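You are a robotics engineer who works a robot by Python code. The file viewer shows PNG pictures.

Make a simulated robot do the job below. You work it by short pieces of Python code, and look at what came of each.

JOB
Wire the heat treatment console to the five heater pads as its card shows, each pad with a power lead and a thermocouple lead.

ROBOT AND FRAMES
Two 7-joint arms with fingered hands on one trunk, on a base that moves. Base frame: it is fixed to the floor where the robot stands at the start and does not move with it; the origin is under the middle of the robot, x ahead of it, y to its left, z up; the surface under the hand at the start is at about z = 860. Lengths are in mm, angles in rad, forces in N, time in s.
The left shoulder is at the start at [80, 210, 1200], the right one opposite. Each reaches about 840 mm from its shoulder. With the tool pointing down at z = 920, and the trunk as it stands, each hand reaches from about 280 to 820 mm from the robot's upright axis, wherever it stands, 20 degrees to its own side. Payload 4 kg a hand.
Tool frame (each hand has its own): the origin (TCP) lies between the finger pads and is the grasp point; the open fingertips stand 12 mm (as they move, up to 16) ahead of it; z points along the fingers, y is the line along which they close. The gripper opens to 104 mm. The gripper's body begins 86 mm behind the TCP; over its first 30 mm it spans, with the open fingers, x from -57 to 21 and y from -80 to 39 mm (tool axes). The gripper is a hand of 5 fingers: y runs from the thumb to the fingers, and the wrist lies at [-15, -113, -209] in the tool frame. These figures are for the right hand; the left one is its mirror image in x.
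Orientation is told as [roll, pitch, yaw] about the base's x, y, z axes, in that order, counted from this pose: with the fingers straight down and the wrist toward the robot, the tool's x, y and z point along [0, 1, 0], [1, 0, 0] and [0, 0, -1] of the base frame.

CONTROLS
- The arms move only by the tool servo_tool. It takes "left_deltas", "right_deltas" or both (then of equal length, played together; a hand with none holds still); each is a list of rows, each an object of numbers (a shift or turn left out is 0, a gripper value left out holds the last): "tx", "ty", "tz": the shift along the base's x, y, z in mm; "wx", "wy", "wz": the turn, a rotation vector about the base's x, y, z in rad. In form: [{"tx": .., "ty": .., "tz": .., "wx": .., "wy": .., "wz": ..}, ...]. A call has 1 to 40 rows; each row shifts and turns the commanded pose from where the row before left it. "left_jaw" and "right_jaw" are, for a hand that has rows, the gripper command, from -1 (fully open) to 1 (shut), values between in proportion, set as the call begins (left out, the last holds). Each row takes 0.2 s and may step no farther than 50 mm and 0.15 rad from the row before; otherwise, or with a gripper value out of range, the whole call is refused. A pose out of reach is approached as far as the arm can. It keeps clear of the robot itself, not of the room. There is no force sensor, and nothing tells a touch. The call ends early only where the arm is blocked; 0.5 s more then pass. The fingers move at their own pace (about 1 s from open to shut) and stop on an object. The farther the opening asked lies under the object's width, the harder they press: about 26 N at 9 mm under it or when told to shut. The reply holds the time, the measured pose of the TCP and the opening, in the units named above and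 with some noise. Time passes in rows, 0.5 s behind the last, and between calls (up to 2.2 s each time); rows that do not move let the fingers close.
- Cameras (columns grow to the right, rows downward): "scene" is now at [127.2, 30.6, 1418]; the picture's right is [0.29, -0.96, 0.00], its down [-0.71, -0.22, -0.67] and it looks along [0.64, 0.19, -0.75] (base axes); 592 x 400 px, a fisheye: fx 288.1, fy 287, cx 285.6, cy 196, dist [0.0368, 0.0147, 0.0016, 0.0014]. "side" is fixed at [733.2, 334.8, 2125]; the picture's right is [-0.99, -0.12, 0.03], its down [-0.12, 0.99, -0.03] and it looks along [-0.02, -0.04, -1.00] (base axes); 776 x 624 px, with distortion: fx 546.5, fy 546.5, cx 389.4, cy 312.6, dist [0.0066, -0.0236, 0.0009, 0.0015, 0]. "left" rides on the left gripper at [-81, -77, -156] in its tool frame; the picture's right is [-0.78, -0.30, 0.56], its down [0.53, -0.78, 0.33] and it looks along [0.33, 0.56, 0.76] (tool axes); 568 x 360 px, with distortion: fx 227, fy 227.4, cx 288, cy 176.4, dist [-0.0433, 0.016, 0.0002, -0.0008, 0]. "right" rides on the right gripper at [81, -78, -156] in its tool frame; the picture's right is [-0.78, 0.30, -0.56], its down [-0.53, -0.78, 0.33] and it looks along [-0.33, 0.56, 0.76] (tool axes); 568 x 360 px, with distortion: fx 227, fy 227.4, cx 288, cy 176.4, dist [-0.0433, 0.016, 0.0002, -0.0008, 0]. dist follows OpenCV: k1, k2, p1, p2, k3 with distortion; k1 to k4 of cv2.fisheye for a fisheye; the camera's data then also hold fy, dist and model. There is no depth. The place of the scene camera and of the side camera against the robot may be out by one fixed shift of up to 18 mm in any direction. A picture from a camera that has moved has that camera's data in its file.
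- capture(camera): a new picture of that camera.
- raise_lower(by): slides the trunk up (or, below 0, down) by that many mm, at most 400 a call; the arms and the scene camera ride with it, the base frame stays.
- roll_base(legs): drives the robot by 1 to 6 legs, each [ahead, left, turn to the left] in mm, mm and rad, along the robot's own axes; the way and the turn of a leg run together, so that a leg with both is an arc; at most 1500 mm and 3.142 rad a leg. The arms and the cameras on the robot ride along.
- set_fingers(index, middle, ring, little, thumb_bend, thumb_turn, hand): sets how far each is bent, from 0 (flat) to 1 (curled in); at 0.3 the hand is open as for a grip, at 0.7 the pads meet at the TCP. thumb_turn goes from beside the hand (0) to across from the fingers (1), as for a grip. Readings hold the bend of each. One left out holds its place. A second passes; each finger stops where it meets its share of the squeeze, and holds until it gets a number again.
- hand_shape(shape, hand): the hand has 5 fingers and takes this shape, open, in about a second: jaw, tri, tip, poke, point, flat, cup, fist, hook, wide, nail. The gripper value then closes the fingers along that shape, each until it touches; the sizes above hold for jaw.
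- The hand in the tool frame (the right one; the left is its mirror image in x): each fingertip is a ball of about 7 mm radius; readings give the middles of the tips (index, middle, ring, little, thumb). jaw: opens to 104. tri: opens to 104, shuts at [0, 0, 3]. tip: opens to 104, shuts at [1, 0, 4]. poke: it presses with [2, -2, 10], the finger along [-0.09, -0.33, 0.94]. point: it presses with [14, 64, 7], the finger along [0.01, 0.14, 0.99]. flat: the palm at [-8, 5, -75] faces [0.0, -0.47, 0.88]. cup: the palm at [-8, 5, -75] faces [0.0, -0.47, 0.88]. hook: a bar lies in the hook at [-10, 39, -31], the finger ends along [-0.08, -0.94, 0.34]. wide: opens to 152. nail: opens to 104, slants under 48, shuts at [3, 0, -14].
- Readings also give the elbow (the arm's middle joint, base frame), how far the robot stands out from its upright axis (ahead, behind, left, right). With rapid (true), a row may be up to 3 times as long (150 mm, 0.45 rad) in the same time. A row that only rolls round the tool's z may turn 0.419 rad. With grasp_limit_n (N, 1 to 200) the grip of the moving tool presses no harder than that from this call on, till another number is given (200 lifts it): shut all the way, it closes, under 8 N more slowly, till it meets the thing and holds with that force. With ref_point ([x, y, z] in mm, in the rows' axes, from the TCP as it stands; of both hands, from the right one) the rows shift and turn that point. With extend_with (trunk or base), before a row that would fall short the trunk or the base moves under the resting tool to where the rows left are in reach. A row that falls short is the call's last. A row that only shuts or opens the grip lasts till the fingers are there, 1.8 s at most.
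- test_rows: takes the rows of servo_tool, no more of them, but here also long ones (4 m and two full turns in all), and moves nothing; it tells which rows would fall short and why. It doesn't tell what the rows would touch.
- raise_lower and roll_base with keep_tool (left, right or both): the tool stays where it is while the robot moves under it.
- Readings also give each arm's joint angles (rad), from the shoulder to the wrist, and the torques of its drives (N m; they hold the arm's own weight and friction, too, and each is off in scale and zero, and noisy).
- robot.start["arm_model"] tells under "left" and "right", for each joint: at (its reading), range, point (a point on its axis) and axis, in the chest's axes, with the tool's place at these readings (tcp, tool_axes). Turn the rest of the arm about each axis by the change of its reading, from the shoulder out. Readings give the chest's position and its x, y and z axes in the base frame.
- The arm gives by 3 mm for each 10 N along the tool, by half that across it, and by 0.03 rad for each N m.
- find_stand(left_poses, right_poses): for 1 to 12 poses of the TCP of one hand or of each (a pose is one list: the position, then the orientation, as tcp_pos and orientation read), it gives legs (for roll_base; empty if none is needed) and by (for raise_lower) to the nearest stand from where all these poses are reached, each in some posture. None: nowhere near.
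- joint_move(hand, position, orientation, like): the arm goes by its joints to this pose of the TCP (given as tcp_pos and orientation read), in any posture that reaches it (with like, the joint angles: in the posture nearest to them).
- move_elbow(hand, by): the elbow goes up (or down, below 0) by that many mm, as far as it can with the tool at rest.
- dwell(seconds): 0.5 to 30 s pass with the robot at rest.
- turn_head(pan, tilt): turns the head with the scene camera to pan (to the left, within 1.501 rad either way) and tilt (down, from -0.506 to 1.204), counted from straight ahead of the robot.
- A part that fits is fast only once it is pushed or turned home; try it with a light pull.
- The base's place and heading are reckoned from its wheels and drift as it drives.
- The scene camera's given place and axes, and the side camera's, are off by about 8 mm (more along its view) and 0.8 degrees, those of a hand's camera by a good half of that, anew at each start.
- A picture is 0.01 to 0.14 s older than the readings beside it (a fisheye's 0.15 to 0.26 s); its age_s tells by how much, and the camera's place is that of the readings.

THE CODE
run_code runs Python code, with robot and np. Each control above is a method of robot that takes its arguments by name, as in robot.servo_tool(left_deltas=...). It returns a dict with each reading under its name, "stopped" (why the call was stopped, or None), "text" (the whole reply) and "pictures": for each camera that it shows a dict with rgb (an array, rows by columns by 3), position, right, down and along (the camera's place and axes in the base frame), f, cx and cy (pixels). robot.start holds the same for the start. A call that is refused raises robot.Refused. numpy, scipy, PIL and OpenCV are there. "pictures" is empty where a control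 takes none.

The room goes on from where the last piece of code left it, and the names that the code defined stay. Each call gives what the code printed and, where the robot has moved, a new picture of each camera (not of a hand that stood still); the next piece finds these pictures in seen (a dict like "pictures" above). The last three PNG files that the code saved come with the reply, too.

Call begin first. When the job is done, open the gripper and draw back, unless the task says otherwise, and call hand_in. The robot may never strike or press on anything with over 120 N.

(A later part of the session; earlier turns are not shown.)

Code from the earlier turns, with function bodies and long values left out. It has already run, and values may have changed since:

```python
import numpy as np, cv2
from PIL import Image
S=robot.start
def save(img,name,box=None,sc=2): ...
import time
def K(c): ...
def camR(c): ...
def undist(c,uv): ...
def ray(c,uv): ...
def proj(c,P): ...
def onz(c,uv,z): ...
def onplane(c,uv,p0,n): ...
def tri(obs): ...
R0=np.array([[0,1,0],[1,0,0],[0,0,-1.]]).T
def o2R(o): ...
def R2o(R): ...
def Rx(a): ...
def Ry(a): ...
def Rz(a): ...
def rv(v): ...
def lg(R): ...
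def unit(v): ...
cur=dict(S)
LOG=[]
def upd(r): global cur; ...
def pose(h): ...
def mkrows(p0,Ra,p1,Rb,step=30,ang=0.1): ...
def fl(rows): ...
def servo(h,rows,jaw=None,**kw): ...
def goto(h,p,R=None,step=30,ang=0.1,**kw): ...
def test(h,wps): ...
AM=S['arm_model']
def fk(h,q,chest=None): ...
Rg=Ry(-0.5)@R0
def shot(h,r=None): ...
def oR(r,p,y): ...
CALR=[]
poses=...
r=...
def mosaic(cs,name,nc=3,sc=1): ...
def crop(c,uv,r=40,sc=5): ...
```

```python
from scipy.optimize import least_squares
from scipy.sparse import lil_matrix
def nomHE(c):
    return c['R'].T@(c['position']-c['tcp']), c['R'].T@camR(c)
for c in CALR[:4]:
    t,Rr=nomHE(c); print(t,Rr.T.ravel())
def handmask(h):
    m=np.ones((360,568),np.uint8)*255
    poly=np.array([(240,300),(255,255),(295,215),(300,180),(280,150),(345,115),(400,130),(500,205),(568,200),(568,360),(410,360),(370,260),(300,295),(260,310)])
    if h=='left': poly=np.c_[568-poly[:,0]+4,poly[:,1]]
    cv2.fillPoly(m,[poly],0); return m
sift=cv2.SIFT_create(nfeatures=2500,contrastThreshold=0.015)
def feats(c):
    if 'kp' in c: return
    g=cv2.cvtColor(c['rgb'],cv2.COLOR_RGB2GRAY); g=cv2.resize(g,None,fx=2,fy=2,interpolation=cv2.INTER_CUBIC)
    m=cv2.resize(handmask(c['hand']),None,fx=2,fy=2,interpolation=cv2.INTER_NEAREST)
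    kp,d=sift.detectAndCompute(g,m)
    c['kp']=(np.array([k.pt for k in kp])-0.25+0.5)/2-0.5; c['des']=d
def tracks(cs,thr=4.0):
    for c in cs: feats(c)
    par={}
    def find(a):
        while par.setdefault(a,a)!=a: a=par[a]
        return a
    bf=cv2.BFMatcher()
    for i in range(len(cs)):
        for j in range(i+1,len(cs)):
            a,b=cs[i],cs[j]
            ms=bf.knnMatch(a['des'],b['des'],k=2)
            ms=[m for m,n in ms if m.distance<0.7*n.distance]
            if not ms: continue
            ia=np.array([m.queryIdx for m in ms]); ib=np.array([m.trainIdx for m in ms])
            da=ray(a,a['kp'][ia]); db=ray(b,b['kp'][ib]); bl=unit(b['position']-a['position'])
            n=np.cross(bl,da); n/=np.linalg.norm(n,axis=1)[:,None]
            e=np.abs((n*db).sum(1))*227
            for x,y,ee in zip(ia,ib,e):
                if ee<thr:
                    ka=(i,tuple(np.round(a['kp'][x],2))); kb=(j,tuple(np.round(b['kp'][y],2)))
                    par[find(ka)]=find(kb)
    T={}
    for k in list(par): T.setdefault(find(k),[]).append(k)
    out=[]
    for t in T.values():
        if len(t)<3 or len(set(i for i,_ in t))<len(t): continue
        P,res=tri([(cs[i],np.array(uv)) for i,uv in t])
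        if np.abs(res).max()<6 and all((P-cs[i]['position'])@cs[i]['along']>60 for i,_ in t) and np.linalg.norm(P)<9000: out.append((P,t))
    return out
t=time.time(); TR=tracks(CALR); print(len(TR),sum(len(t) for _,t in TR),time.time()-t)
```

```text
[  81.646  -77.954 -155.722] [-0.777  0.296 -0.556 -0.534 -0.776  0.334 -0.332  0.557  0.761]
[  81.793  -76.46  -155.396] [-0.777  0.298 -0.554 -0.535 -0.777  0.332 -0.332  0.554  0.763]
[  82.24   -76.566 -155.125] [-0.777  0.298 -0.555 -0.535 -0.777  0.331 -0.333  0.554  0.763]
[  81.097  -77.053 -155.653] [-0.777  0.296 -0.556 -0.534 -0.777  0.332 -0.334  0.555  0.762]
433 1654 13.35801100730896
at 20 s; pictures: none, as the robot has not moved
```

```python
def corr(c,x):
    d=dict(c); Rc=camR(c); R2=Rc@rv(x[3:6])
    d['position']=c['position']+Rc@x[:3]; d['right'],d['down'],d['along']=R2.T
    return d
def ba(cs,TR,sp=0.3,sr=0.001,verbose=True):
    n=len(cs); m=len(TR)
    oi=np.array([i for _,t in TR for i,uv in t]); oj=np.array([j for j,(_,t) in enumerate(TR) for _ in t]); ouv=np.array([uv for _,t in TR for i,uv in t])
    x0=np.r_[np.zeros(6+6*n),np.array([P for P,_ in TR]).ravel()]
    sc_=np.array([1,1,1,.002,.002,.002])
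    def f(x):
        P=x[6+6*n:].reshape(-1,3); r=np.zeros((len(oi),2))
        for i in range(n):
            k=oi==i
            if k.any(): r[k]=proj(corr(cs[i],(x[:6]+x[6+6*i:12+6*i])*sc_),P[oj[k]])-ouv[k]
        pr=(x[6:6+6*n].reshape(n,6)*sc_/np.array([sp]*3+[sr]*3)).ravel()
        return np.r_[r.ravel()/0.3,pr,x[:6]*sc_/np.array([6,6,6,.015,.015,.015])]
    J=lil_matrix((2*len(oi)+6*n+6,len(x0)),dtype=int)
    for k,(i,j) in enumerate(zip(oi,oj)):
        J[2*k:2*k+2,:6]=1;J[2*k:2*k+2,6+6*i:12+6*i]=1;J[2*k:2*k+2,6+6*n+3*j:9+6*n+3*j]=1
    for k in range(6*n): J[2*len(oi)+k,6+k]=1
    for k in range(6): J[2*len(oi)+6*n+k,k]=1
    from scipy.optimize._numdiff import approx_derivative,group_columns
    import scipy.sparse as sp_
    from scipy.sparse.linalg import spsolve
    J=J.tocsr(); g=group_columns(J); x=x0.copy(); no=2*len(oi)
    for it in range(12):
        r=f(x); A=approx_derivative(f,x,method='2-point',abs_step=1e-3,sparsity=(J,g))
        e=np.hypot(r[:no:2],r[1:no:2]); w=np.ones(len(r)); w[:no]=np.repeat(1/(1+(e/2.0)**2),2)
        H=(A.T@sp_.diags(w)@A+1e-6*sp_.eye(len(x))).tocsc(); x=x-spsolve(H,A.T@(w*r))
    r=f(x); e=np.hypot(r[:no:2],r[1:no:2])*0.3
    E=np.zeros((len(x),6));E[:6]=np.eye(6); cov=spsolve(H,E)[:6]
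    if verbose:
        print('median err',np.median(e),'HE',x[:6]*sc_*[1,1,1,1000,1000,1000],'sd',np.sqrt(np.diag(cov))*sc_*[1,1,1,1000,1000,1000])
        print(x[6:6+6*n].reshape(n,6)*sc_*[1,1,1,1000,1000,1000])
    return x[:6]*sc_,x[6+6*n:].reshape(-1,3)
heR,PP=ba(CALR,TR)
heR2,PP=ba(CALR,TR,0.05,0.0002)
```

```text
median err 0.17743773970036525 HE [ 3.043  3.967 -2.704 -1.665  1.63  -0.874] sd [0.341 0.308 0.362 0.814 0.791 0.737]
[[ 0.444 -0.282 -0.08  -0.448  0.071  0.123]
 [ 0.303 -0.451  0.04  -0.38  -0.259  0.789]
 [-0.163  0.033  0.445 -0.089  0.941  0.129]
 [-0.452  0.728 -0.687 -0.706 -1.33  -0.854]
 [-0.521  0.413  0.178 -2.022 -1.347 -1.942]
 [ 0.259 -0.164 -0.015  0.681  1.027 -0.915]
 [ 0.274 -0.201  0.448  0.339 -0.535 -0.94 ]
 [-0.644  0.286  0.121 -0.209  0.5   -1.748]
 [-0.115 -0.158 -0.194  1.226  0.91   1.525]
 [ 0.929  0.19   0.203 -0.245  0.514  0.366]
 [-0.116 -0.268 -0.067 -0.004 -0.497  1.209]
 [-0.19  -0.115 -0.397  1.85   0.011  2.254]]
median err 0.246393886791132 HE [ 3.396  4.158 -2.809 -2.472  1.318 -0.262] sd [0.155 0.132 0.12  0.305 0.304 0.255]
[[ 0.109 -0.03   0.021  0.042  0.609  0.171]
 [ 0.099 -0.112  0.024  0.181  0.259  0.569]
 [ 0.034  0.02   0.091 -0.248  0.507 -0.051]
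 [-0.211  0.258 -0.123 -1.155 -1.208 -0.772]
 [-0.143  0.182  0.046 -1.398 -0.919 -0.546]
 [ 0.09  -0.056 -0.03   0.544  0.675 -0.079]
 [-0.007 -0.026  0.056 -0.057 -0.277 -0.087]
 [-0.181  0.124  0.046 -0.514 -0.62  -0.677]
 [-0.01  -0.131 -0.07   1.078  0.23   0.309]
 [ 0.209  0.011  0.05  -0.165  0.695  0.168]
 [-0.019 -0.044 -0.023  0.344 -0.066  0.132]
 [ 0.029 -0.195 -0.089  1.348  0.114  0.863]]
at 20 s; pictures: none, as the robot has not moved
```

```python
CALL=[]
poses=[([560,420,1040],(0,-0.3,0.0)),([650,480,1030],(0,-0.5,0.2)),([700,480,1000],(0,-0.6,-0.1)),([690,560,1000],(-0.3,-0.6,-0.1)),([640,600,1000],(-0.4,-0.3,-0.3)),
([600,620,980],(0.0,-0.1,0.0)),([580,560,960],(0.0,0.0,0.2)),([580,520,980],(0.4,-0.1,0.2)),([620,480,1000],(0.5,-0.3,-0.3)),([660,450,1020],(0.2,-0.4,-0.6)),([600,500,1050],(-0.3,-0.3,-0.6)),([580,650,1020],(-0.2,-0.3,0.4))]
for p,o in poses:
    t=test('left',[(p,oR(*o))]).split('\n')[0]
    if not t.startswith('every'): print(p,o,t); continue
    r=goto('left',p,oR(*o))
    CALL.append(shot('left'))
mosaic(CALL,'a.png')
TL=tracks(CALL); print(len(TL))
heL,PPL=ba(CALL,TL,0.4,0.001)
```

```text
goto err left [ 1.9 -0.7  2.3] [-0.001 -0.001  0.002]
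[690, 560, 1000] (-0.3, -0.6, -0.1) left hand would fall short: row 3 (row 3: joint 4 at its end (1 is at the shoulder); short by 12.0 mm and 0.052 rad; no clear posture reaches the last pose from here; it does with the base 100.0 mm ahead and 0.0 to the left; it does with the tool turned by [0.436, -0.035, 0.297] rad about the base axes; with extend_with the robot looks for a place from which the rows are in reach)
[640, 600, 1000] (-0.4, -0.3, -0.3) left hand would fall short: row 3, 4, 5 (row 3: joint 4 at its end (1 is at the shoulder); short by 6.0 mm and 0.035 rad; no clear posture reaches the last pose from here; it does with the base 141.0 mm ahead and 141.0 to the left; with extend_with the robot looks for a place from which the rows are in reach)
goto err left [-2.2 -1.5 -1.4] [ 0.004 -0.    -0.011]
[600, 500, 1050] (-0.3, -0.3, -0.6) left hand would fall short: row 4 (row 4: joint 4 at its end (1 is at the shoulder); short by 10.0 mm and 0.07 rad; no clear posture reaches the last pose from here; it does with the base 100.0 mm ahead and 0.0 to the left; it does with the tool turned by [0.419, -0.279, 0.157] rad about the base axes; with extend_with the robot looks for a place from which the rows are in reach)
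491
median err 0.1308977704799715 HE [ 5.323  5.681  3.081  1.405 -2.943  5.442] sd [0.583 0.447 0.54  1.256 1.011 1.154]
[[ 0.137  0.419 -0.511 -1.054 -0.673 -0.281]
 [ 0.536 -0.35  -0.134 -1.233  0.071 -1.903]
 [-0.457  0.37   0.202 -0.368  0.016 -1.1  ]
 [ 0.604  0.386 -1.237  0.254 -0.081  0.993]
 [-1.113  0.257  0.505  0.128 -0.592  0.658]
 [-0.353 -0.411  0.219  1.211 -0.602 -0.189]
 [ 0.766 -0.29   0.882  1.189  0.643  2.24 ]
 [-0.688 -0.717 -0.29   0.525  0.534  0.672]
 [ 0.592  0.359  0.379 -0.647  0.671 -1.065]]
at 34 s; pictures: scene, left, side, a.png
```

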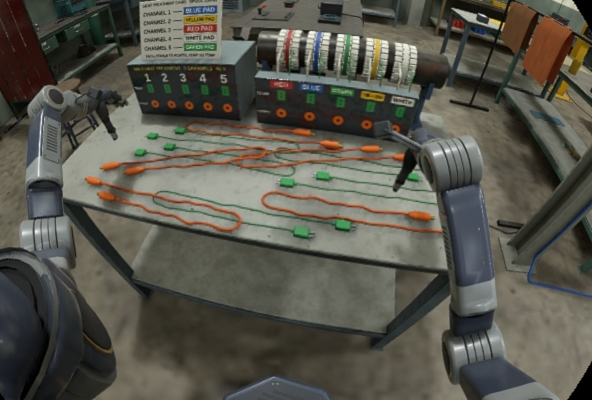

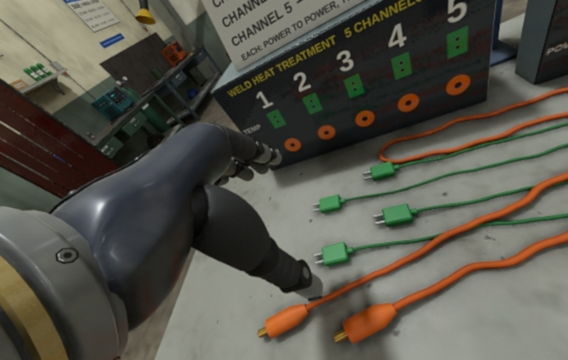

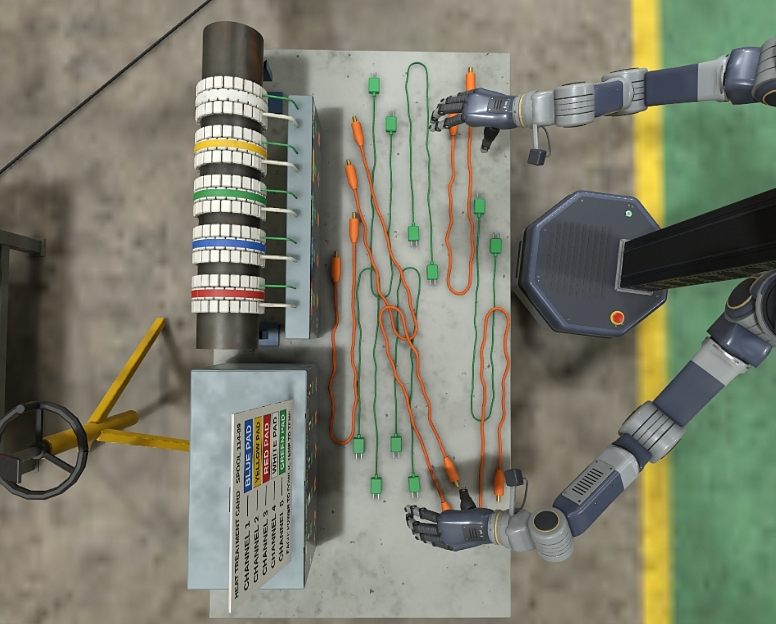

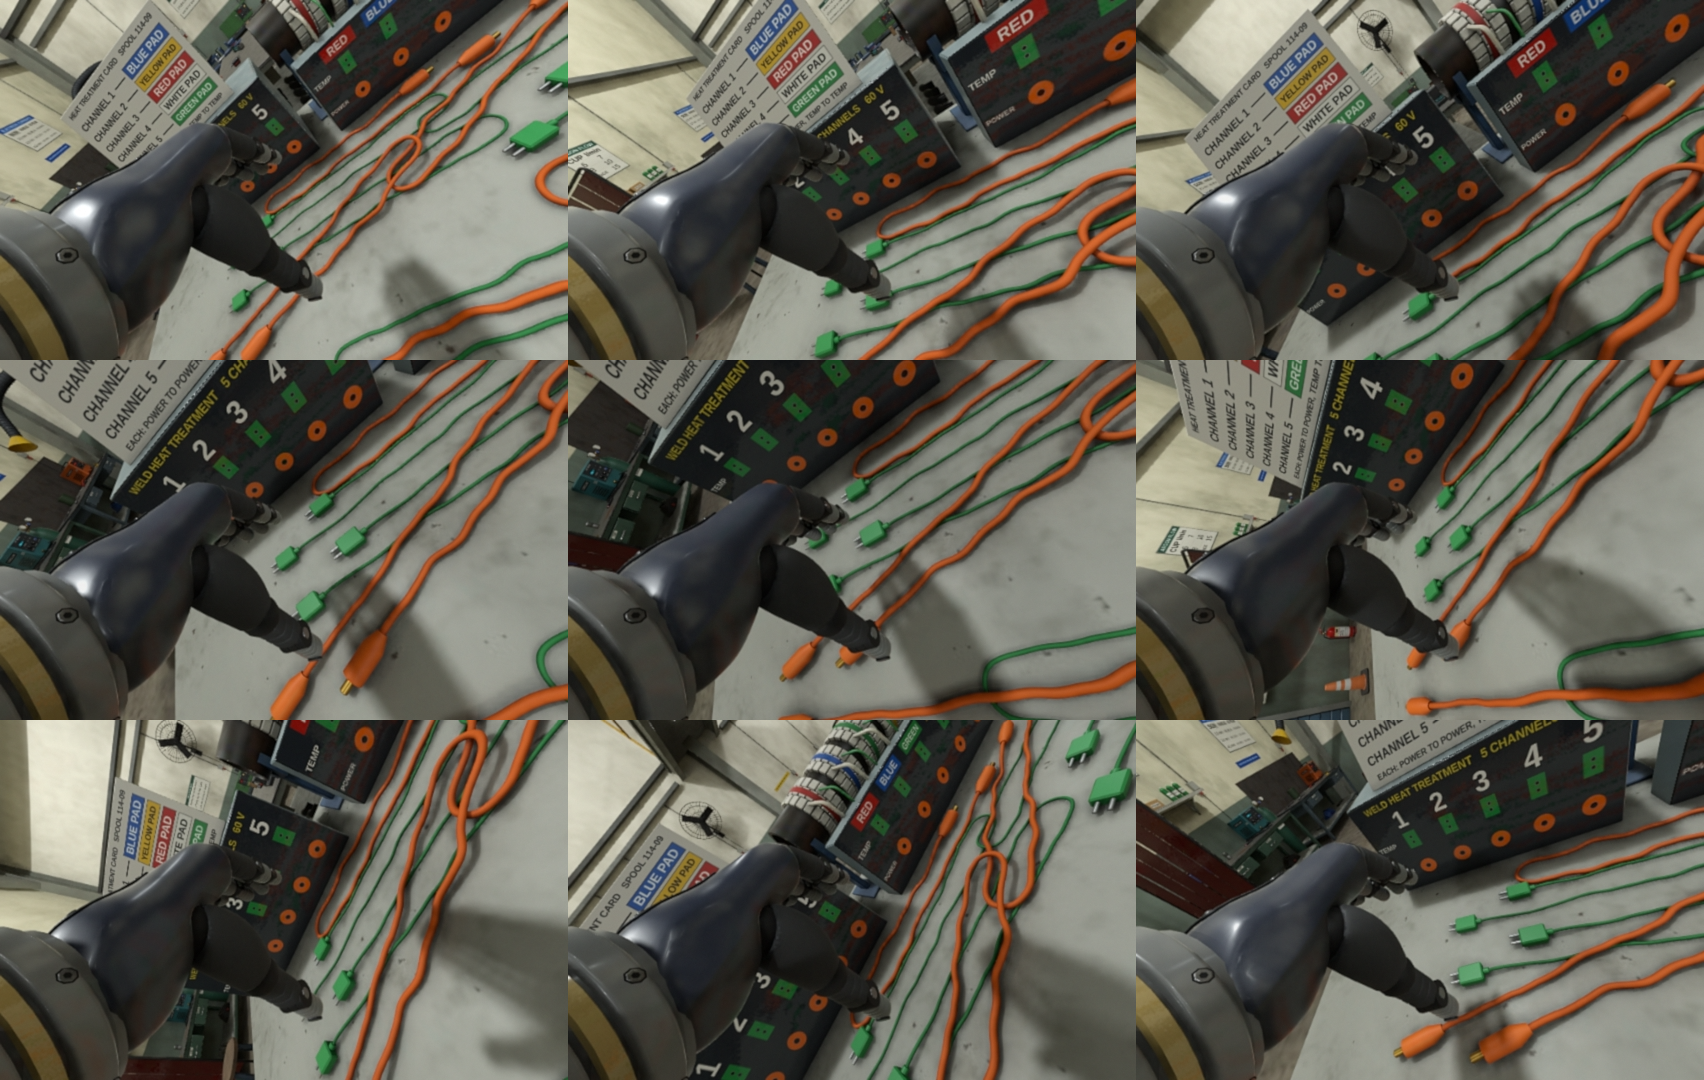

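```python
HE={'right':heR,'left':heL}
def cc(c): return corr(c,HE[c['hand']])
cr=[cc(c) for c in CALR]; cl=[cc(c) for c in CALL]
def blobs(c,kind):
    hsv=cv2.cvtColor(c['rgb'],cv2.COLOR_RGB2HSV).astype(int)
    if kind=='o': m=(hsv[...,0]>=5)&(hsv[...,0]<=20)&(hsv[...,1]>140)&(hsv[...,2]>70)
    else: m=(hsv[...,0]>=55)&(hsv[...,0]<=80)&(hsv[...,1]>100)&(hsv[...,2]>55)
    m=m.astype(np.uint8)
    cn,hi=cv2.findContours(m,cv2.RETR_EXTERNAL,cv2.CHAIN_APPROX_NONE)
    out=[]
    for k in cn:
        a=cv2.contourArea(k)
        if a<30 or a>1500: continue
        if a/cv2.contourArea(cv2.convexHull(k))<0.88: continue
        M=cv2.moments(k); out.append((M['m10']/M['m00'],M['m01']/M['m00']))
    return np.array(out).reshape(-1,2)
print(tri([(cr[0],(106,135)),(cr[1],(113,100)),(cr[2],(170,136))]))
print(tri([(cr[0],(279,223)),(cr[11],(259,124))]))
print(tri([(cl[8],(458,85)),(cl[1],(359,160)),(cl[2],(332,189))]))
print(tri([(cl[8],(292,145)),(cl[2],(201,290))]))
print(tri([(cr[0],(119,104)),(cr[1],(129,58)),(cr[2],(191,101))]))
print(tri([(cl[8],(457,42)),(cl[1],(337,129)),(cl[2],(306,160))]))
for P in (PP,PPL):
    k=(P[:,2]>845)&(P[:,2]<875)&(P[:,0]>400)&(P[:,0]<850)
    print(np.sort(P[k,2]).round(1))
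```

```text
(array([878.124, 282.829, 910.152]), [array([-0.2,  0.2]), array([ 0.4, -0.7]), array([-0.2,  0.4])])
(array([921.186, -78.406, 906.838]), [array([ 0.1, -0.1]), array([-0.1,  0.1])])
(array([858.23 , 459.502, 907.84 ]), [array([ 0.5, -0.3]), array([ 0.3, -0.9]), array([-0.5,  1.3])])
(array([829.646, 751.726, 905.354]), [array([-0. , -0.2]), array([0.1, 0.3])])
(array([876.069, 281.854, 976.392]), [array([-0.4, -0.3]), array([0.7, 0.8]), array([-0.2, -0.4])])
(array([860.586, 460.371, 973.981]), [array([-0.3, -0.3]), array([0.8, 1. ]), array([-0.6, -0.8])])
[847.6 850.5 852.5 853.  856.  856.2 856.4 856.7 857.2 857.3 857.3 857.7 857.9 858.4 858.5 858.6 858.7 858.8 858.8 859.  859.1 859.1 859.3 859.6 859.6 859.6
 859.7 859.7 860.  860.7 860.8 860.9 861.  861.1 861.4 861.4 861.4 861.9 861.9 861.9 861.9 862.  862.5 862.7 862.7 862.8 863.  863.1 863.4 863.4 863.5 863.8
 863.9 864.  864.4 864.5 864.9 864.9 865.1 865.2 865.7 865.9 866.  866.2 866.5 866.9 867.  867.1 867.3 867.5 867.5 867.6 868.  868.4 868.4 868.5 868.5 868.7
 868.7 869.1 869.3 869.4 869.4 869.5 869.5 869.5 869.6 869.7 870.1 870.7 871.  871.1 871.4 871.7 871.8 872.3 872.3 872.3 872.7 874.  874.  874.1 874.3 874.4
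 874.6]
[853.5 853.6 857.2 857.2 857.4 857.4 857.6 857.6 857.6 857.7 857.8 857.8 857.9 858.  858.1 858.1 858.1 858.1 858.2 858.3 858.3 858.5 858.6 859.  859.2 860.3
 860.6 861.8 862.3 862.6 862.6 863.2 863.5 863.5 863.6 863.8 864.4 864.5 864.6 864.9 865.2 865.6 865.9 866.4 866.5 866.9 867.9 868.5 868.5 868.6 869.5 869.8
 870.1 870.8 871.6 872.  874. ]
at 34 s; pictures: none, as the robot has not moved
```

```python
def uvz(yaw): return np.array([np.cos(yaw),np.sin(yaw),0]),np.array([-np.sin(yaw),np.cos(yaw),0]),np.array([0,0,1.])
def rect(c,p0,ex,ey,w,h,res):
    # view of plane: columns along ex, rows along ey, centred p0
    xs=(np.arange(int(w/res))-(int(w/res)-1)/2)*res; ys=(np.arange(int(h/res))-(int(h/res)-1)/2)*res
    X,Y=np.meshgrid(xs,ys); P=p0+X[...,None]*ex+Y[...,None]*ey
    P=P.reshape(-1,3); uv=proj(c,P)
    Xc=(P-c['position'])@camR(c)
    bad=(Xc[:,2]<1)|(np.hypot(Xc[:,0],Xc[:,1])>2.0*np.abs(Xc[:,2])) if c['model']!='fisheye' else np.zeros(len(P),bool)
    uv[bad]=-10
    uv=uv.reshape(X.shape+(2,)).astype(np.float32)
    return cv2.remap(c['rgb'],uv[...,0],uv[...,1],cv2.INTER_CUBIC),X,Y
def softmask(img,kind):
    f=img.astype(float)
    if kind=='o': s=f[...,0]-f[...,2]
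    else: s=f[...,1]-0.5*(f[...,0]+f[...,2])
    return s
def findsock(c,P,yaw,kind,dbg=None):
    u,v,z=uvz(yaw)
    q=proj(c,P)
    if (P-c['position'])@c['along']<30 or not(8<q[0]<c['rgb'].shape[1]-8 and 8<q[1]<c['rgb'].shape[0]-8): return None
    img,X,Y=rect(c,P,-v,-z,64,64,0.4)
    s=softmask(img,kind); 
    core=(np.hypot(X,Y)<11)
    top=np.percentile(s[core],70)
    if top<(45 if kind=='o' else 20): return None
    m=(s>top*0.5).astype(np.uint8)
    cn,_=cv2.findContours(m,cv2.RETR_EXTERNAL,cv2.CHAIN_APPROX_NONE)
    cn=[k for k in cn if cv2.pointPolygonTest(k,(80,80),True)>-5]
    if not cn: return None
    k=max(cn,key=cv2.contourArea); M=cv2.moments(k); a=M['m00']*0.16
    if M['m00']<10: return None
    cx,cy=M['m10']/M['m00'],M['m01']/M['m00']
    sx=np.sqrt(M['mu20']/M['m00'])*0.4; sy=np.sqrt(M['mu02']/M['m00'])*0.4
    conv=M['m00']/cv2.contourArea(cv2.convexHull(k))
    Q=P-v*(cx-79.5)*0.4-z*(cy-79.5)*0.4
    if dbg is not None: dbg.append(img)
    return dict(uv=proj(c,Q),P=Q,a=a,sx=sx,sy=sy,conv=conv)
PAN={'pad':dict(o=np.array([899.5,102,907.5]),yaw=0.118,d=91,dz=68),'con':dict(o=np.array([843,605.5,907]),yaw=0.11,d=73.4,dz=67)}
def sockP(pn,i,kind,PAN_=None):
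    p=(PAN_ or PAN)[pn]; u,v,z=uvz(p['yaw'])
    return p['o']-v*p['d']*(i-2)+z*(p['dz'] if kind=='g' else 0)
OBS=[]
for n,c in enumerate(cr+cl):
    for pn in PAN:
        for i in range(5):
            for kind in 'og':
                P=sockP(pn,i,kind)
                if np.linalg.norm(P-c['position'])>520: continue
                d=findsock(c,P,PAN[pn]['yaw'],kind)
                if d: OBS.append((n,pn,i,kind,d))
for kind in 'og':
    A=np.array([[d['a'],d['sx'],d['sy'],d['conv']] for n,pn,i,k,d in OBS if k==kind]); print(kind,len(A)); print(np.percentile(A,[5,25,50,75,95],axis=0))
```

```text
o 85
[[786.608   7.828   7.881   0.985]
 [813.52    8.07    7.982   0.986]
 [824.24    8.143   8.09    0.987]
 [836.64    8.202   8.194   0.988]
 [854.416   8.298   8.375   0.989]]
g 75
[[712.552   6.73    8.955   0.946]
 [824.12    6.94    9.759   0.973]
 [834.64    6.992   9.858   0.978]
 [845.32    7.05    9.936   0.981]
 [868.728   7.184  10.047   0.987]]
at 34 s; pictures: none, as the robot has not moved
```

```python
def good(d,kind):
    if kind=='o': return 780<d['a']<870 and abs(d['sx']-8.12)<0.3 and abs(d['sy']-8.1)<0.35 and d['conv']>0.975
    return 790<d['a']<880 and abs(d['sx']-7.0)<0.25 and abs(d['sy']-9.86)<0.35 and d['conv']>0.96
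O2=[o for o in OBS if good(o[4],o[3])]
raw=CALR+CALL
sc6=np.array([1,1,1,.001,.001,.001])
def unp(x):
    return {'pad':dict(o=x[0:3],yaw=x[3]*1e-3,d=x[4],dz=x[5]),'con':dict(o=x[6:9],yaw=x[9]*1e-3,d=x[10],dz=x[11])}
def f(x):
    pn_=unp(x); he={'right':x[12:18]*sc6,'left':x[18:24]*sc6}
    cs=[corr(c,he[c['hand']]+x[24+6*i:30+6*i]*sc6) for i,c in enumerate(raw)]
    r=[(proj(cs[n],sockP(pn,i,k,pn_))-d['uv'])/0.15 for n,pn,i,k,d in O2]
    return np.r_[np.ravel(r),(x[24:].reshape(-1,6)/[.45,.45,.45,1.1,1.1,1.1]).ravel(),(x[12:18]-heR/sc6)/[.45,.45,.45,.9,.9,.9],(x[18:24]-heL/sc6)/[.6,.5,.6,1.2,1.1,1.2]]
x0=np.r_[PAN['pad']['o'],118,91,68,PAN['con']['o'],110,73.4,67,heR/sc6,heL/sc6,np.zeros(6*len(raw))]
s=least_squares(f,x0,loss='soft_l1',f_scale=2)
print(unp(s.x)); print(s.x[12:24]); print(heR/sc6,heL/sc6); print(np.sqrt(np.diag(np.linalg.inv(s.jac.T@s.jac)))[:24]); print(np.median(np.abs(s.fun[:2*len(O2)]))*0.15,len(O2))
PAN=unp(s.x); HE={'right':s.x[12:18]*sc6,'left':s.x[18:24]*sc6}
cr=[cc(c) for c in CALR]; cl=[cc(c) for c in CALL]
u,v,z=uvz(PAN['pad']['yaw'])
print((PAN['con']['o']-PAN['pad']['o'])@u)
a=rect(cr[3],PAN['pad']['o']+40*z,-v,-z,560,220,0.4)[0]; b=rect(cl[8],PAN['con']['o']+40*z,-v,-z,560,280,0.4)[0]
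Image.fromarray(np.vstack([a,b])).save('a.png')
```

```text
{'pad': {'o': array([898.244, 101.563, 909.577]), 'yaw': np.float64(0.11618461786196922), 'd': np.float64(90.0656943326596), 'dz': np.float64(65.14103958839334)}, 'con': {'o': array([839.784, 604.715, 909.686]), 'yaw': np.float64(0.1154012700971434), 'd': np.float64(72.14804155764894), 'dz': np.float64(65.0623201578598)}}
[ 2.935  4.532 -2.406 -4.017  2.411 -1.798  4.558  5.736  2.665  0.36  -3.598  4.84 ]
[ 3.043  3.967 -2.704 -1.665  1.63  -0.874] [ 5.323  5.681  3.081  1.405 -2.943  5.442]
[0.631 0.436 0.459 1.228 0.134 0.114 0.691 0.639 0.497 1.506 0.144 0.149 0.367 0.412 0.352 1.087 0.685 0.606 0.478 0.365 0.407 0.94  0.736 0.705]
0.058277563534346655 143
0.26177965550183
at 34 s; pictures: a.png
```

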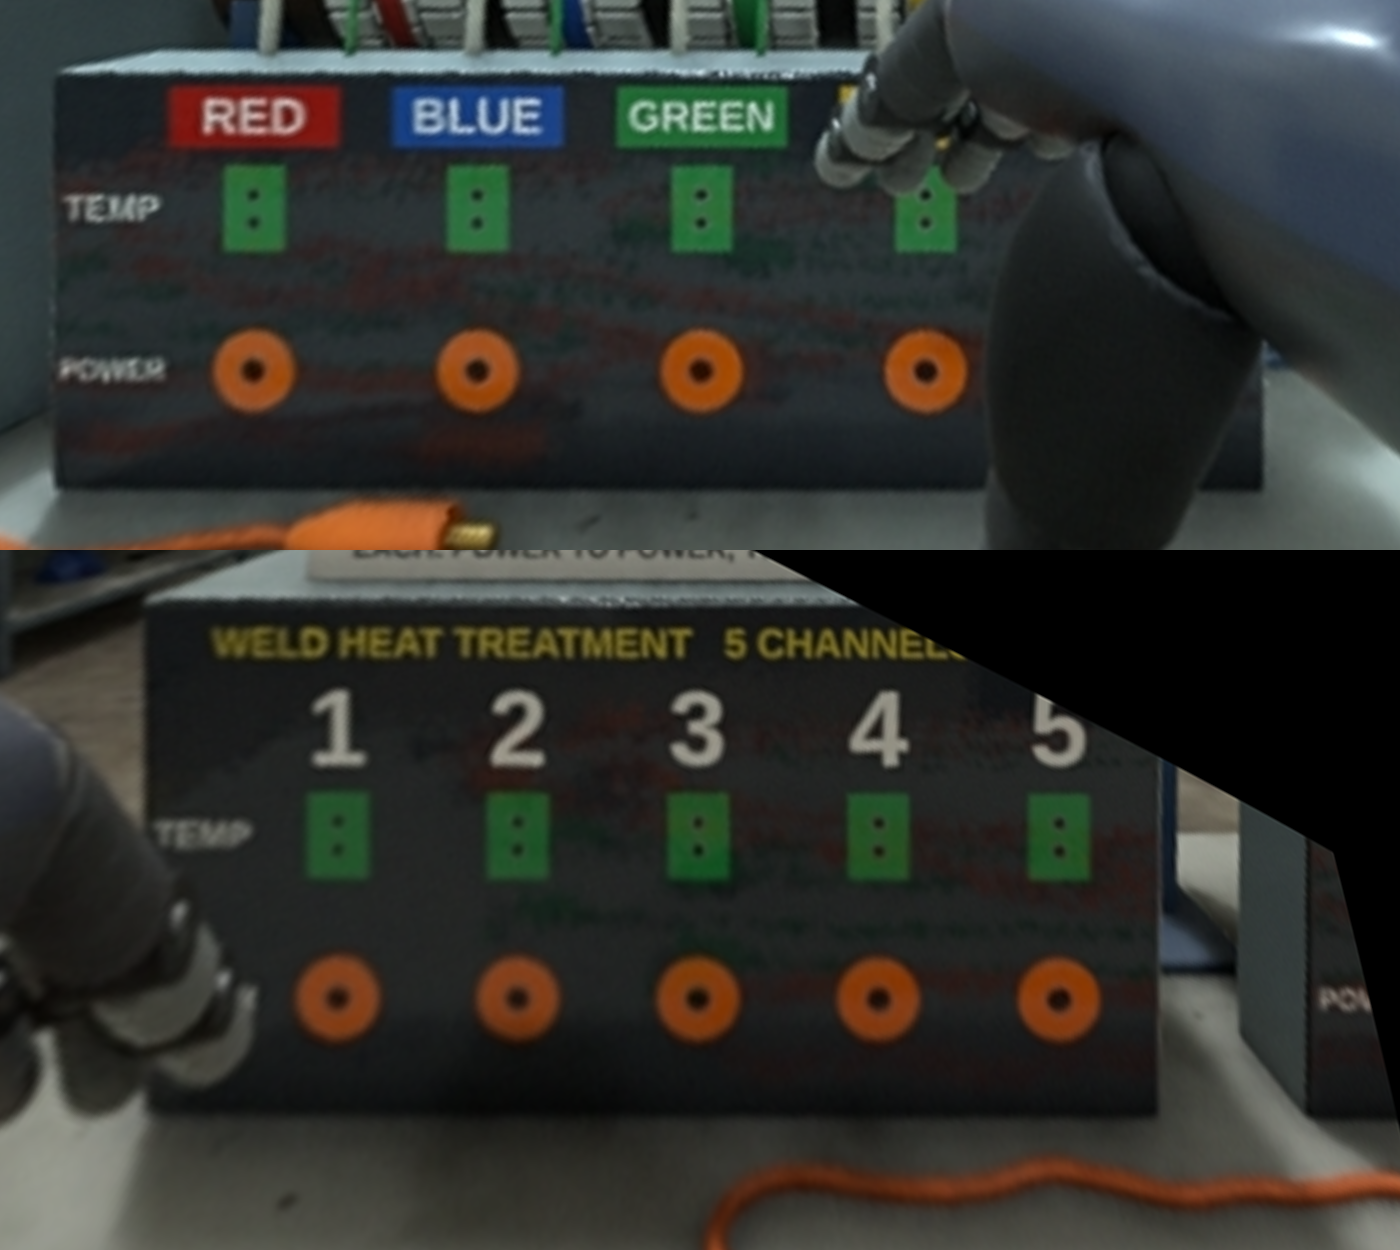

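```python
def cp(c0,xy,r=40,sc=5): return np.array(c0)-r+(np.array(xy)-(sc-1)/2)/sc
YAW=0.1158; TO=np.array([898.24,101.56,0])
def toT(P): u,v,z=uvz(YAW); return (np.array(P)-TO)@np.array([u,v,z]).T
def frT(P): u,v,z=uvz(YAW); return TO+np.array(P)@np.array([u,v,z])
for a,b,c in [((90,92),(132,105),(85,172)),((155,66),(195,95),(138,115)),((140,180),(147,165),(205,250)),((245,122),(257,143),(285,152)),((368,268),(303,265),None),((270,330),(188,303),None)]:
    ob=[(cr[8],cp((100,170),a)),(cr[9],cp((120,220),b))]+([(cr[7],cp((65,125),c))] if c else [])
    P,res=tri(ob); print(toT(P),np.abs(res).max())
print(toT(PAN['con']['o']))
u,v,z=uvz(YAW)
# top views of plugs
ims=[]
for c,P,zz in [(cr[8],[623,185],876),(cr[9],[623,185],876),(cr[7],[623,185],876),(cr[5],[618,-170],870),(cr[11],[618,-170],870),(cr[2],[835,-15],870),(cl[3],[528,630],870),(cl[8],[528,630],870)]:
    ims.append(rect(c,np.array(P+[zz]),-v,-u,120,80,0.3)[0])
mosaic(ims,'a.png',4)
```

```text
[-265.292  139.089  867.266] 0.7
[-253.678  139.729  867.3  ] 0.8
[-267.962  124.098  869.676] 1.5
[-247.144  125.528  869.68 ] 1.3
[-250.598   94.59   877.788] 0.8
[-270.477   93.731  874.839] 0.4
[  0.071 506.539 909.686]
at 34 s; pictures: a.png
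```

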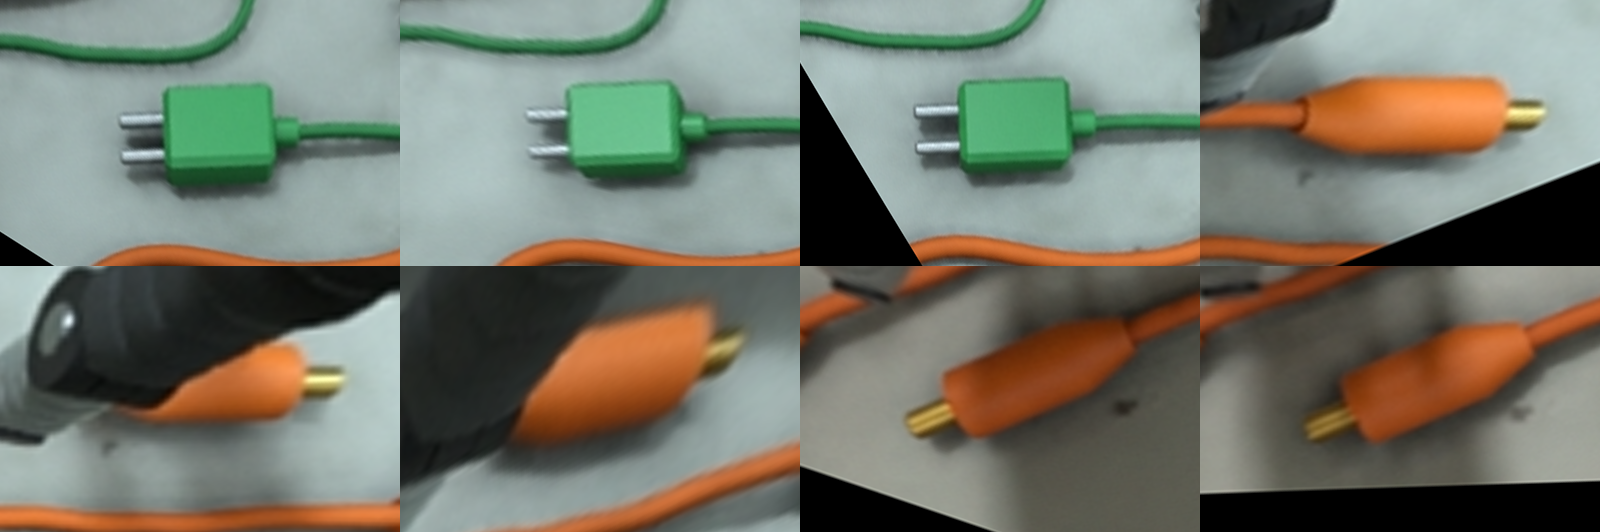

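```python
def hs(h,shape): return upd(robot.hand_shape(shape=shape,hand=h))
def jaw(h,j,n=1,**kw): return servo(h,[dict(tx=0)]*n,jaw=j,**kw)
def fing(h): print(cur[h+'_shape'],cur[h+'_gripper_width'],cur[h+'_bend'],cur[h+'_fingertips'])
ims=[]
for shp in ('tri','tip','nail'):
    hs('right',shp); fing('right')
    for j in (0.0,0.3,0.55,1.0):
        r=jaw('right',j); fing('right')
        if j in(0.55,1.0): ims.append(crop(shot('right',r),(300,215),75,3))
mosaic(ims,'a.png',3)
hs('right','tip'); jaw('right',0.55)
```

```text
tri 102.1 [0.31, 0.3, 0.93, 0.92, 0.3, 0.97] [[8.0, 58.1, 3.5], [-9.4, 58.9, 4.2], [-24.5, -6.8, -52.8], [-36.3, -8.6, -55.4], [0.7, -59.4, 2.1]]
tri 51.0 [0.5, 0.5, 0.95, 0.96, 0.5, 1.0] [[9.2, 33.1, 3.6], [-8.6, 33.9, 4.2], [-24.8, -7.0, -56.3], [-36.4, -8.1, -61.8], [0.7, -33.0, 2.8]]
tri 33.4 [0.58, 0.57, 0.95, 0.96, 0.58, 1.0] [[7.3, 22.3, 4.2], [-8.8, 24.2, 3.8], [-24.8, -7.0, -56.3], [-36.4, -8.1, -61.8], [-0.1, -23.3, 3.2]]
tri 25.8 [0.61, 0.61, 0.95, 0.96, 0.6, 1.0] [[8.4, 18.5, 4.6], [-8.8, 19.1, 3.8], [-25.6, -7.0, -55.2], [-36.4, -8.1, -61.8], [-0.3, -19.6, 2.7]]
tri 0.1 [0.71, 0.72, 0.96, 0.98, 0.7, 1.0] [[9.5, 2.2, 4.4], [-9.0, 2.3, 3.2], [-25.1, -7.2, -57.4], [-36.0, -8.0, -63.8], [-0.3, -2.8, 1.7]]
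tip 95.7 [0.32, 0.92, 0.95, 0.97, 0.32, 0.98] [[1.3, 55.5, 4.1], [-9.4, -5.6, -46.5], [-24.7, -7.0, -55.8], [-36.4, -8.5, -62.3], [-0.2, -53.3, 3.4]]
tip 48.7 [0.51, 0.93, 0.95, 0.96, 0.52, 1.0] [[0.0, 32.6, 4.1], [-9.1, -4.3, -46.5], [-25.3, -6.8, -55.3], [-37.2, -7.9, -61.7], [-0.1, -32.0, 2.8]]
tip 35.1 [0.56, 0.93, 0.95, 0.96, 0.57, 1.0] [[0.2, 25.2, 3.6], [-9.1, -4.3, -46.5], [-25.3, -6.8, -55.3], [-36.2, -7.8, -62.0], [-0.3, -25.9, 2.9]]
tip 24.1 [0.62, 0.93, 0.95, 0.96, 0.62, 1.0] [[0.4, 16.1, 3.1], [-9.1, -4.3, -46.5], [-24.7, -7.0, -55.7], [-36.2, -7.8, -62.0], [0.0, -18.0, 2.0]]
tip 0.0 [0.69, 0.93, 0.95, 0.96, 0.7, 1.0] [[2.3, 4.0, 3.6], [-9.1, -4.3, -46.5], [-24.7, -7.0, -55.7], [-36.2, -7.8, -62.0], [-0.2, -6.8, 3.1]]
nail 95.5 [0.33, 0.93, 0.95, 0.97, 0.33, 0.98] [[0.1, 53.4, 4.7], [-9.1, -4.3, -46.5], [-25.4, -8.1, -56.5], [-34.8, -8.6, -62.9], [-0.1, -52.0, 4.1]]
nail 54.0 [0.56, 0.93, 0.95, 0.96, 0.38, 1.0] [[0.4, 32.5, -9.1], [-9.8, -4.0, -47.7], [-24.3, -7.0, -56.4], [-36.2, -7.2, -62.7], [0.0, -31.7, -11.9]]
nail 33.2 [0.7, 0.93, 0.96, 0.97, 0.5, 1.0] [[2.0, 22.3, -14.9], [-9.8, -4.0, -47.7], [-24.3, -7.0, -56.4], [-35.6, -7.8, -63.3], [1.1, -23.8, -16.5]]
nail 23.9 [0.72, 0.93, 0.95, 0.96, 0.5, 1.0] [[3.1, 19.0, -14.4], [-9.2, -3.0, -46.3], [-24.7, -7.0, -55.4], [-37.0, -8.4, -61.7], [2.2, -20.1, -14.6]]
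nail 0.2 [0.76, 0.93, 0.95, 0.96, 0.5, 1.0] [[3.9, 5.3, -12.7], [-9.2, -3.0, -46.3], [-24.7, -7.0, -55.4], [-37.0, -8.4, -61.7], [2.0, -8.7, -14.9]]
at 57 s; pictures: scene, right, side, a.png
```

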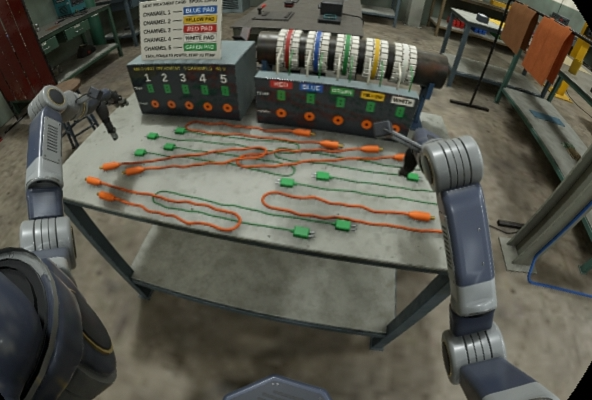

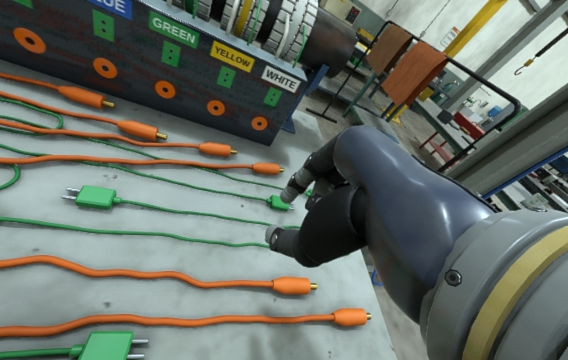

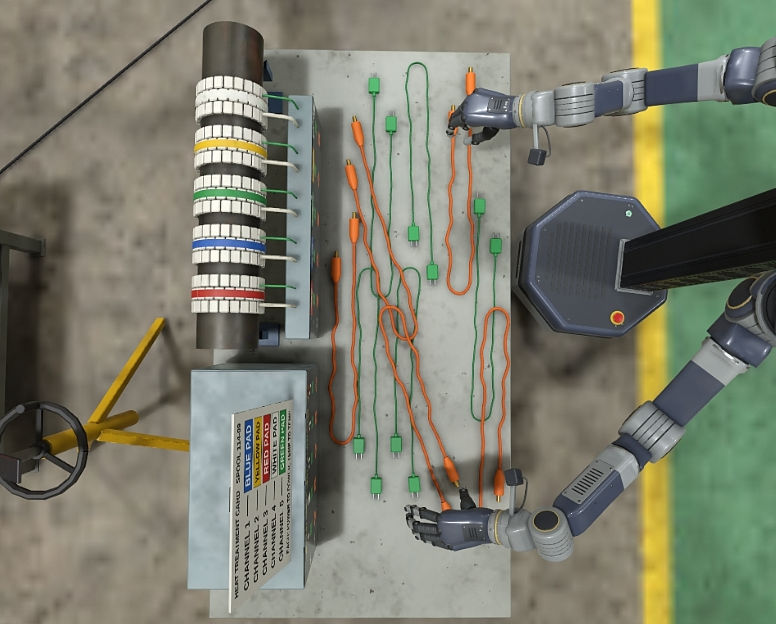

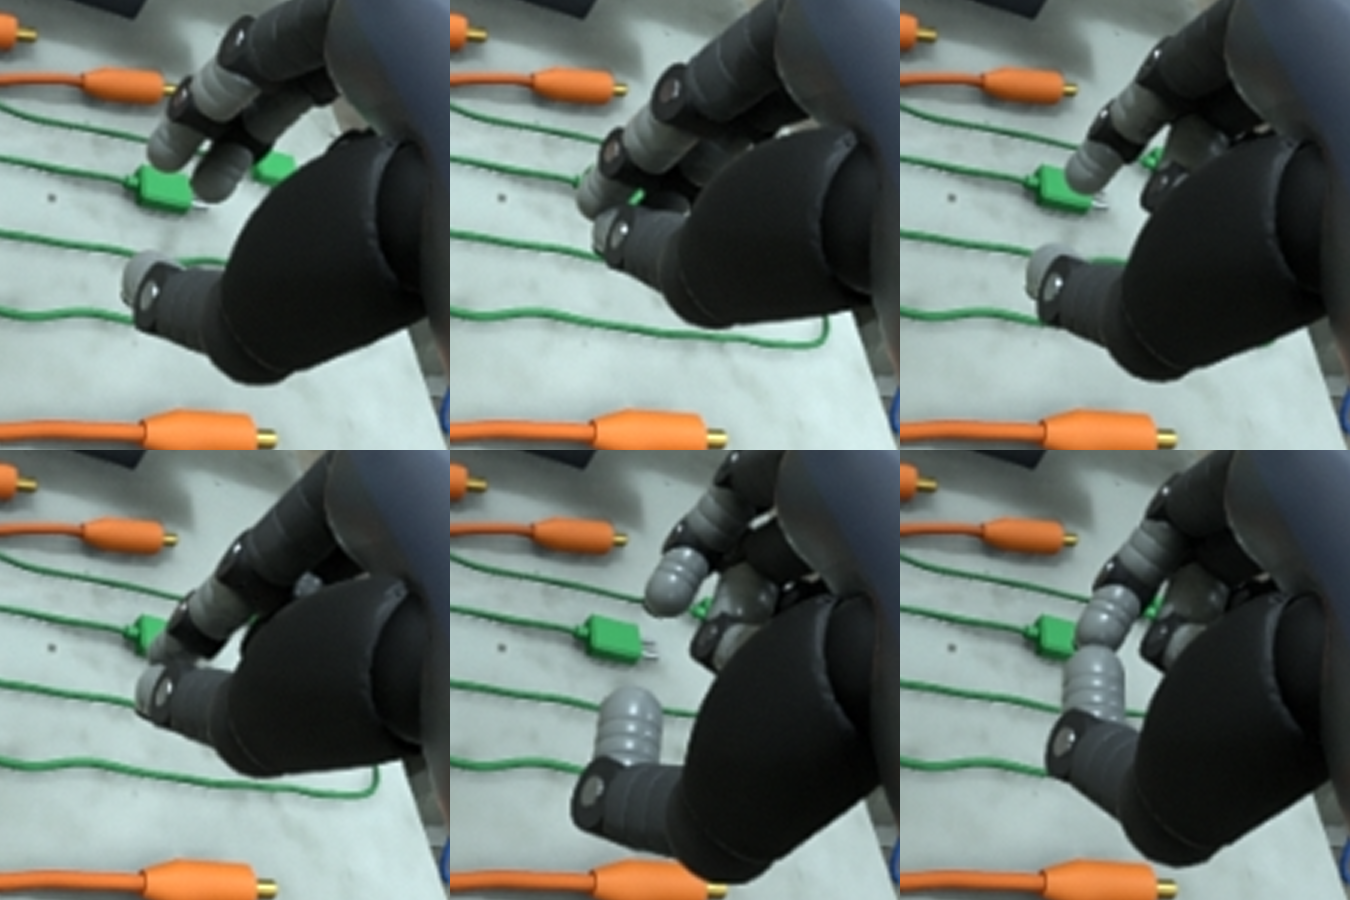

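```python
from scipy.spatial import ConvexHull
from scipy.ndimage import map_coordinates
DIM={'o':np.array([11.0,42,58,5.5]),'g':np.array([32,12,7,2.0])}
def circ(x,r,y=0,z=0,n=40):
    a=np.arange(n)*2*np.pi/n; return np.c_[np.full(n,x),y+r*np.cos(a),z+r*np.sin(a)]
def bodyV(k,dm=None):
    dm=DIM[k] if dm is None else dm
    if k=='o': return np.vstack([circ(0,dm[0]-1),circ(-1,dm[0]),circ(-dm[1],dm[0]),circ(-dm[2],dm[3])])
    L,w,t,c=dm; V=[]
    for sx in(-1,1):
        for sy in(-1,1):
            for sz in(-1,1):
                for e in ([0,c,c],[c,0,c],[c,c,0]): V.append([-L/2+sx*(L/2-e[0]),sy*(w-e[1]),sz*(t-e[2])])
    return np.array(V)
def partsV(k):
    if k=='o': return [np.vstack([circ(0,4),circ(14,4)])]
    return [np.vstack([circ(0,2,y,0,16),circ(13,2,y,0,16)]) for y in(-5.5,5.5)]+[np.vstack([circ(-DIM['g'][0],4),circ(-DIM['g'][0]-7,4)])]
def contour(c,k,p,R,dm=None,sp=1.5):
    V=bodyV(k,dm); uv=proj(c,p+V@R.T); h=ConvexHull(uv).vertices
    a=h;b=np.roll(h,-1); L=np.linalg.norm(uv[b]-uv[a],axis=1); cum=np.r_[0,np.cumsum(L)]
    s=np.arange(0,cum[-1],sp); i=np.searchsorted(cum,s,'right')-1; t=(s-cum[i])/L[i]
    e=(uv[b]-uv[a])[i]/L[i][:,None]; n=np.c_[e[:,1],-e[:,0]]
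    return a[i],b[i],t,n
def score(c,k):
    if 'sc'+k not in c: c['sc'+k]=softmask(c['rgb'],k).astype(np.float32)
    return c['sc'+k]
def edges(c,k,p,R,dm,rng):
    a,b,t,n=contour(c,k,p,R,dm); V=bodyV(k,dm); X=V[a]*(1-t[:,None])+V[b]*t[:,None]
    uv=proj(c,p+X@R.T); ss=np.arange(-rng-2.5,rng+2.51,0.25)
    Q=uv[:,None]+ss[None,:,None]*n[:,None]
    S_=map_coordinates(score(c,k),[Q[...,1],Q[...,0]],order=1,mode='constant',cval=np.nan)
    G=S_[:,:-8]-S_[:,8:]; sm=ss[4:-4]; ok=np.zeros(len(uv),bool); off=np.zeros(len(uv))
    lo=25 if k=='o' else 14
    for j in range(len(uv)):
        if np.isnan(S_[j]).any(): continue
        # outermost fall to a colourless background
        ins=S_[j,:-20]; out=S_[j,20:]; cand=(ins-out)*(out<0.35*ins)*(ins>lo)
        if cand.max()<=0: continue
        m=np.argmax(cand*np.exp(-0.5*(ss[10:-10]/(rng*1.2))**2)); seg=S_[j,m:m+21]
        seg2=seg[2:-2]; half=0.5*(seg2[:3].mean()+seg2[-3:].mean()); w=np.where((seg2[:-1]>=half)&(seg2[1:]<half))[0]
        if len(w)==0: continue
        w=w[-1]; off[j]=ss[m+2+w]+0.25*(seg2[w]-half)/(seg2[w]-seg2[w+1]); ok[j]=True
    E=uv+off[:,None]*n
    if 'occ' in c:
        ii=np.clip(np.round(E).astype(int),0,[c['occ'].shape[1]-1,c['occ'].shape[0]-1]); ok&=~c['occ'][ii[:,1],ii[:,0]]
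    return a[ok],b[ok],t[ok],n[ok],E[ok],len(uv)
def fitplug(cs,k,p,R,sig=(5,5,5,.2,.2,.2),rngs=(6,4,2.5,1.5,1.5),fitdim=False,verbose=False):
    # sig: prior in the plug's own axes
    p0,R0_=np.array(p,float),R.copy(); sig=np.array(sig,float); x=np.zeros(10 if fitdim else 6)
    ctr=np.array([-25 if k=='o' else -16,0,0.])
    def un(x):
        R=R0_@rv(x[3:6]*sig[3:]); return p0+R0_@(ctr+x[:3]*sig[:3])-R@ctr,R,(DIM[k]+x[6:] if fitdim else DIM[k])
    for rng in rngs:
        p,R,dm=un(x); Es=[edges(c,k,p,R,dm,rng) for c in cs]
        def f(x):
            p,R,dm=un(x); V=bodyV(k,dm); r=[]
            for c,(a,b,t,n,E,_) in zip(cs,Es):
                if len(a)==0: continue
                X=V[a]*(1-t[:,None])+V[b]*t[:,None]; e=((proj(c,p+X@R.T)-E)*n).sum(1)
                s0=max(0.5,rng/4); r.append(np.sign(e)*s0*np.sqrt(np.log1p((e/s0)**2))/0.6)
            return np.concatenate(r+[x[:6],x[6:]/3])
        s=least_squares(f,x,method='lm'); x=s.x
    p,R,dm=un(x); sd=np.sqrt(np.diag(np.linalg.inv(s.jac.T@s.jac)))[:6]*sig
    fit=dict(p=p,R=R,dm=dm,sd=sd,n=[(len(e[0]),e[5]) for e in Es],med=np.median(np.abs(s.fun[:-len(x)]))*0.6 if len(s.fun)>len(x) else 9)
    if verbose: print('fit',fit['n'],'med %.2f'%fit['med'],'sd',sd,'shift',x[:6]*sig)
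    return fit
def overlay(c,k,p,R,r=45,sc=4,extra=(),cen=None):
    q=proj(c,p+R@[-15,0,0]) if cen is None else np.array(cen); im=crop(c,q,r,sc).copy()
    def T(uv): return ((uv-q+r)*sc+(sc-1)/2)
    for V in [bodyV(k)]+partsV(k):
        uv=T(proj(c,p+V@R.T)); cv2.polylines(im,[np.round(uv[ConvexHull(uv).vertices]*8).astype(np.int32)],True,(255,0,255) if k=='g' else (0,255,255),1,cv2.LINE_AA,3)
    for P in extra: cv2.drawMarker(im,tuple(int(round(a)) for a in T(proj(c,P))),(255,255,255),cv2.MARKER_CROSS,9,1)
    return im
def RT(psi): return Rz(YAW+psi)
fg=fitplug([cr[i] for i in(5,6,7,8,9,10,11)],'g',frT([-259.5,126,867]),RT(np.pi/2),fitdim=True,verbose=True); print(toT(fg['p']),fg['dm'],lg(fg['R']))
fo=fitplug([cl[i] for i in(3,4,8)],'o',np.array([512,653,871.]),RT(np.pi/2+0.38),fitdim=True,verbose=True); print(toT(fo['p']),fo['dm'],lg(fo['R']))
fo2=fitplug([cr[i] for i in(1,2,3,11)],'o',np.array([818,78,871.]),RT(-np.pi/2),fitdim=True,verbose=True,rngs=(8,8,6,4,2.5,1.5,1.5)); print(toT(fo2['p']),fo2['dm'],lg(fo2['R']))
mosaic([overlay(cr[i],'g',fg['p'],fg['R']) for i in(5,7,8,9)]+[overlay(cl[i],'o',fo['p'],fo['R']) for i in(3,8)]+[overlay(cr[i],'o',fo2['p'],fo2['R']) for i in(2,3)],'a.png',4)
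```

```text
fit [(87, 94), (80, 86), (103, 110), (91, 98), (73, 81), (43, 47), (0, 137)] med 0.24 sd [0.089 0.096 0.178 0.021 0.014 0.006] shift [ 0.468 -1.763 -0.963 -0.1    0.037  0.02 ]
[-258.02   126.455  865.437] [33.804 11.841  6.75   2.018] [-0.106 -0.057  1.704]
fit [(76, 106), (38, 81), (73, 102)] med 0.33 sd [0.583 0.482 1.634 0.166 0.063 0.036] shift [  1.636  -7.686 -10.518  -0.041   0.358  -0.065]
[-311.152  595.885  851.77 ] [11.113 42.775 61.275 10.199] [-0.39   0.175  1.976]
fit [(60, 66), (64, 71), (56, 66), (62, 67)] med 0.21 sd [0.256 0.737 0.665 0.136 0.046 0.047] shift [-4.358  4.587 -0.554  0.083  0.033  0.036]
[-76.915  -9.744 869.663] [10.777 39.047 54.033  5.303] [ 0.091 -0.033 -1.418]
at 57 s; pictures: a.png
```

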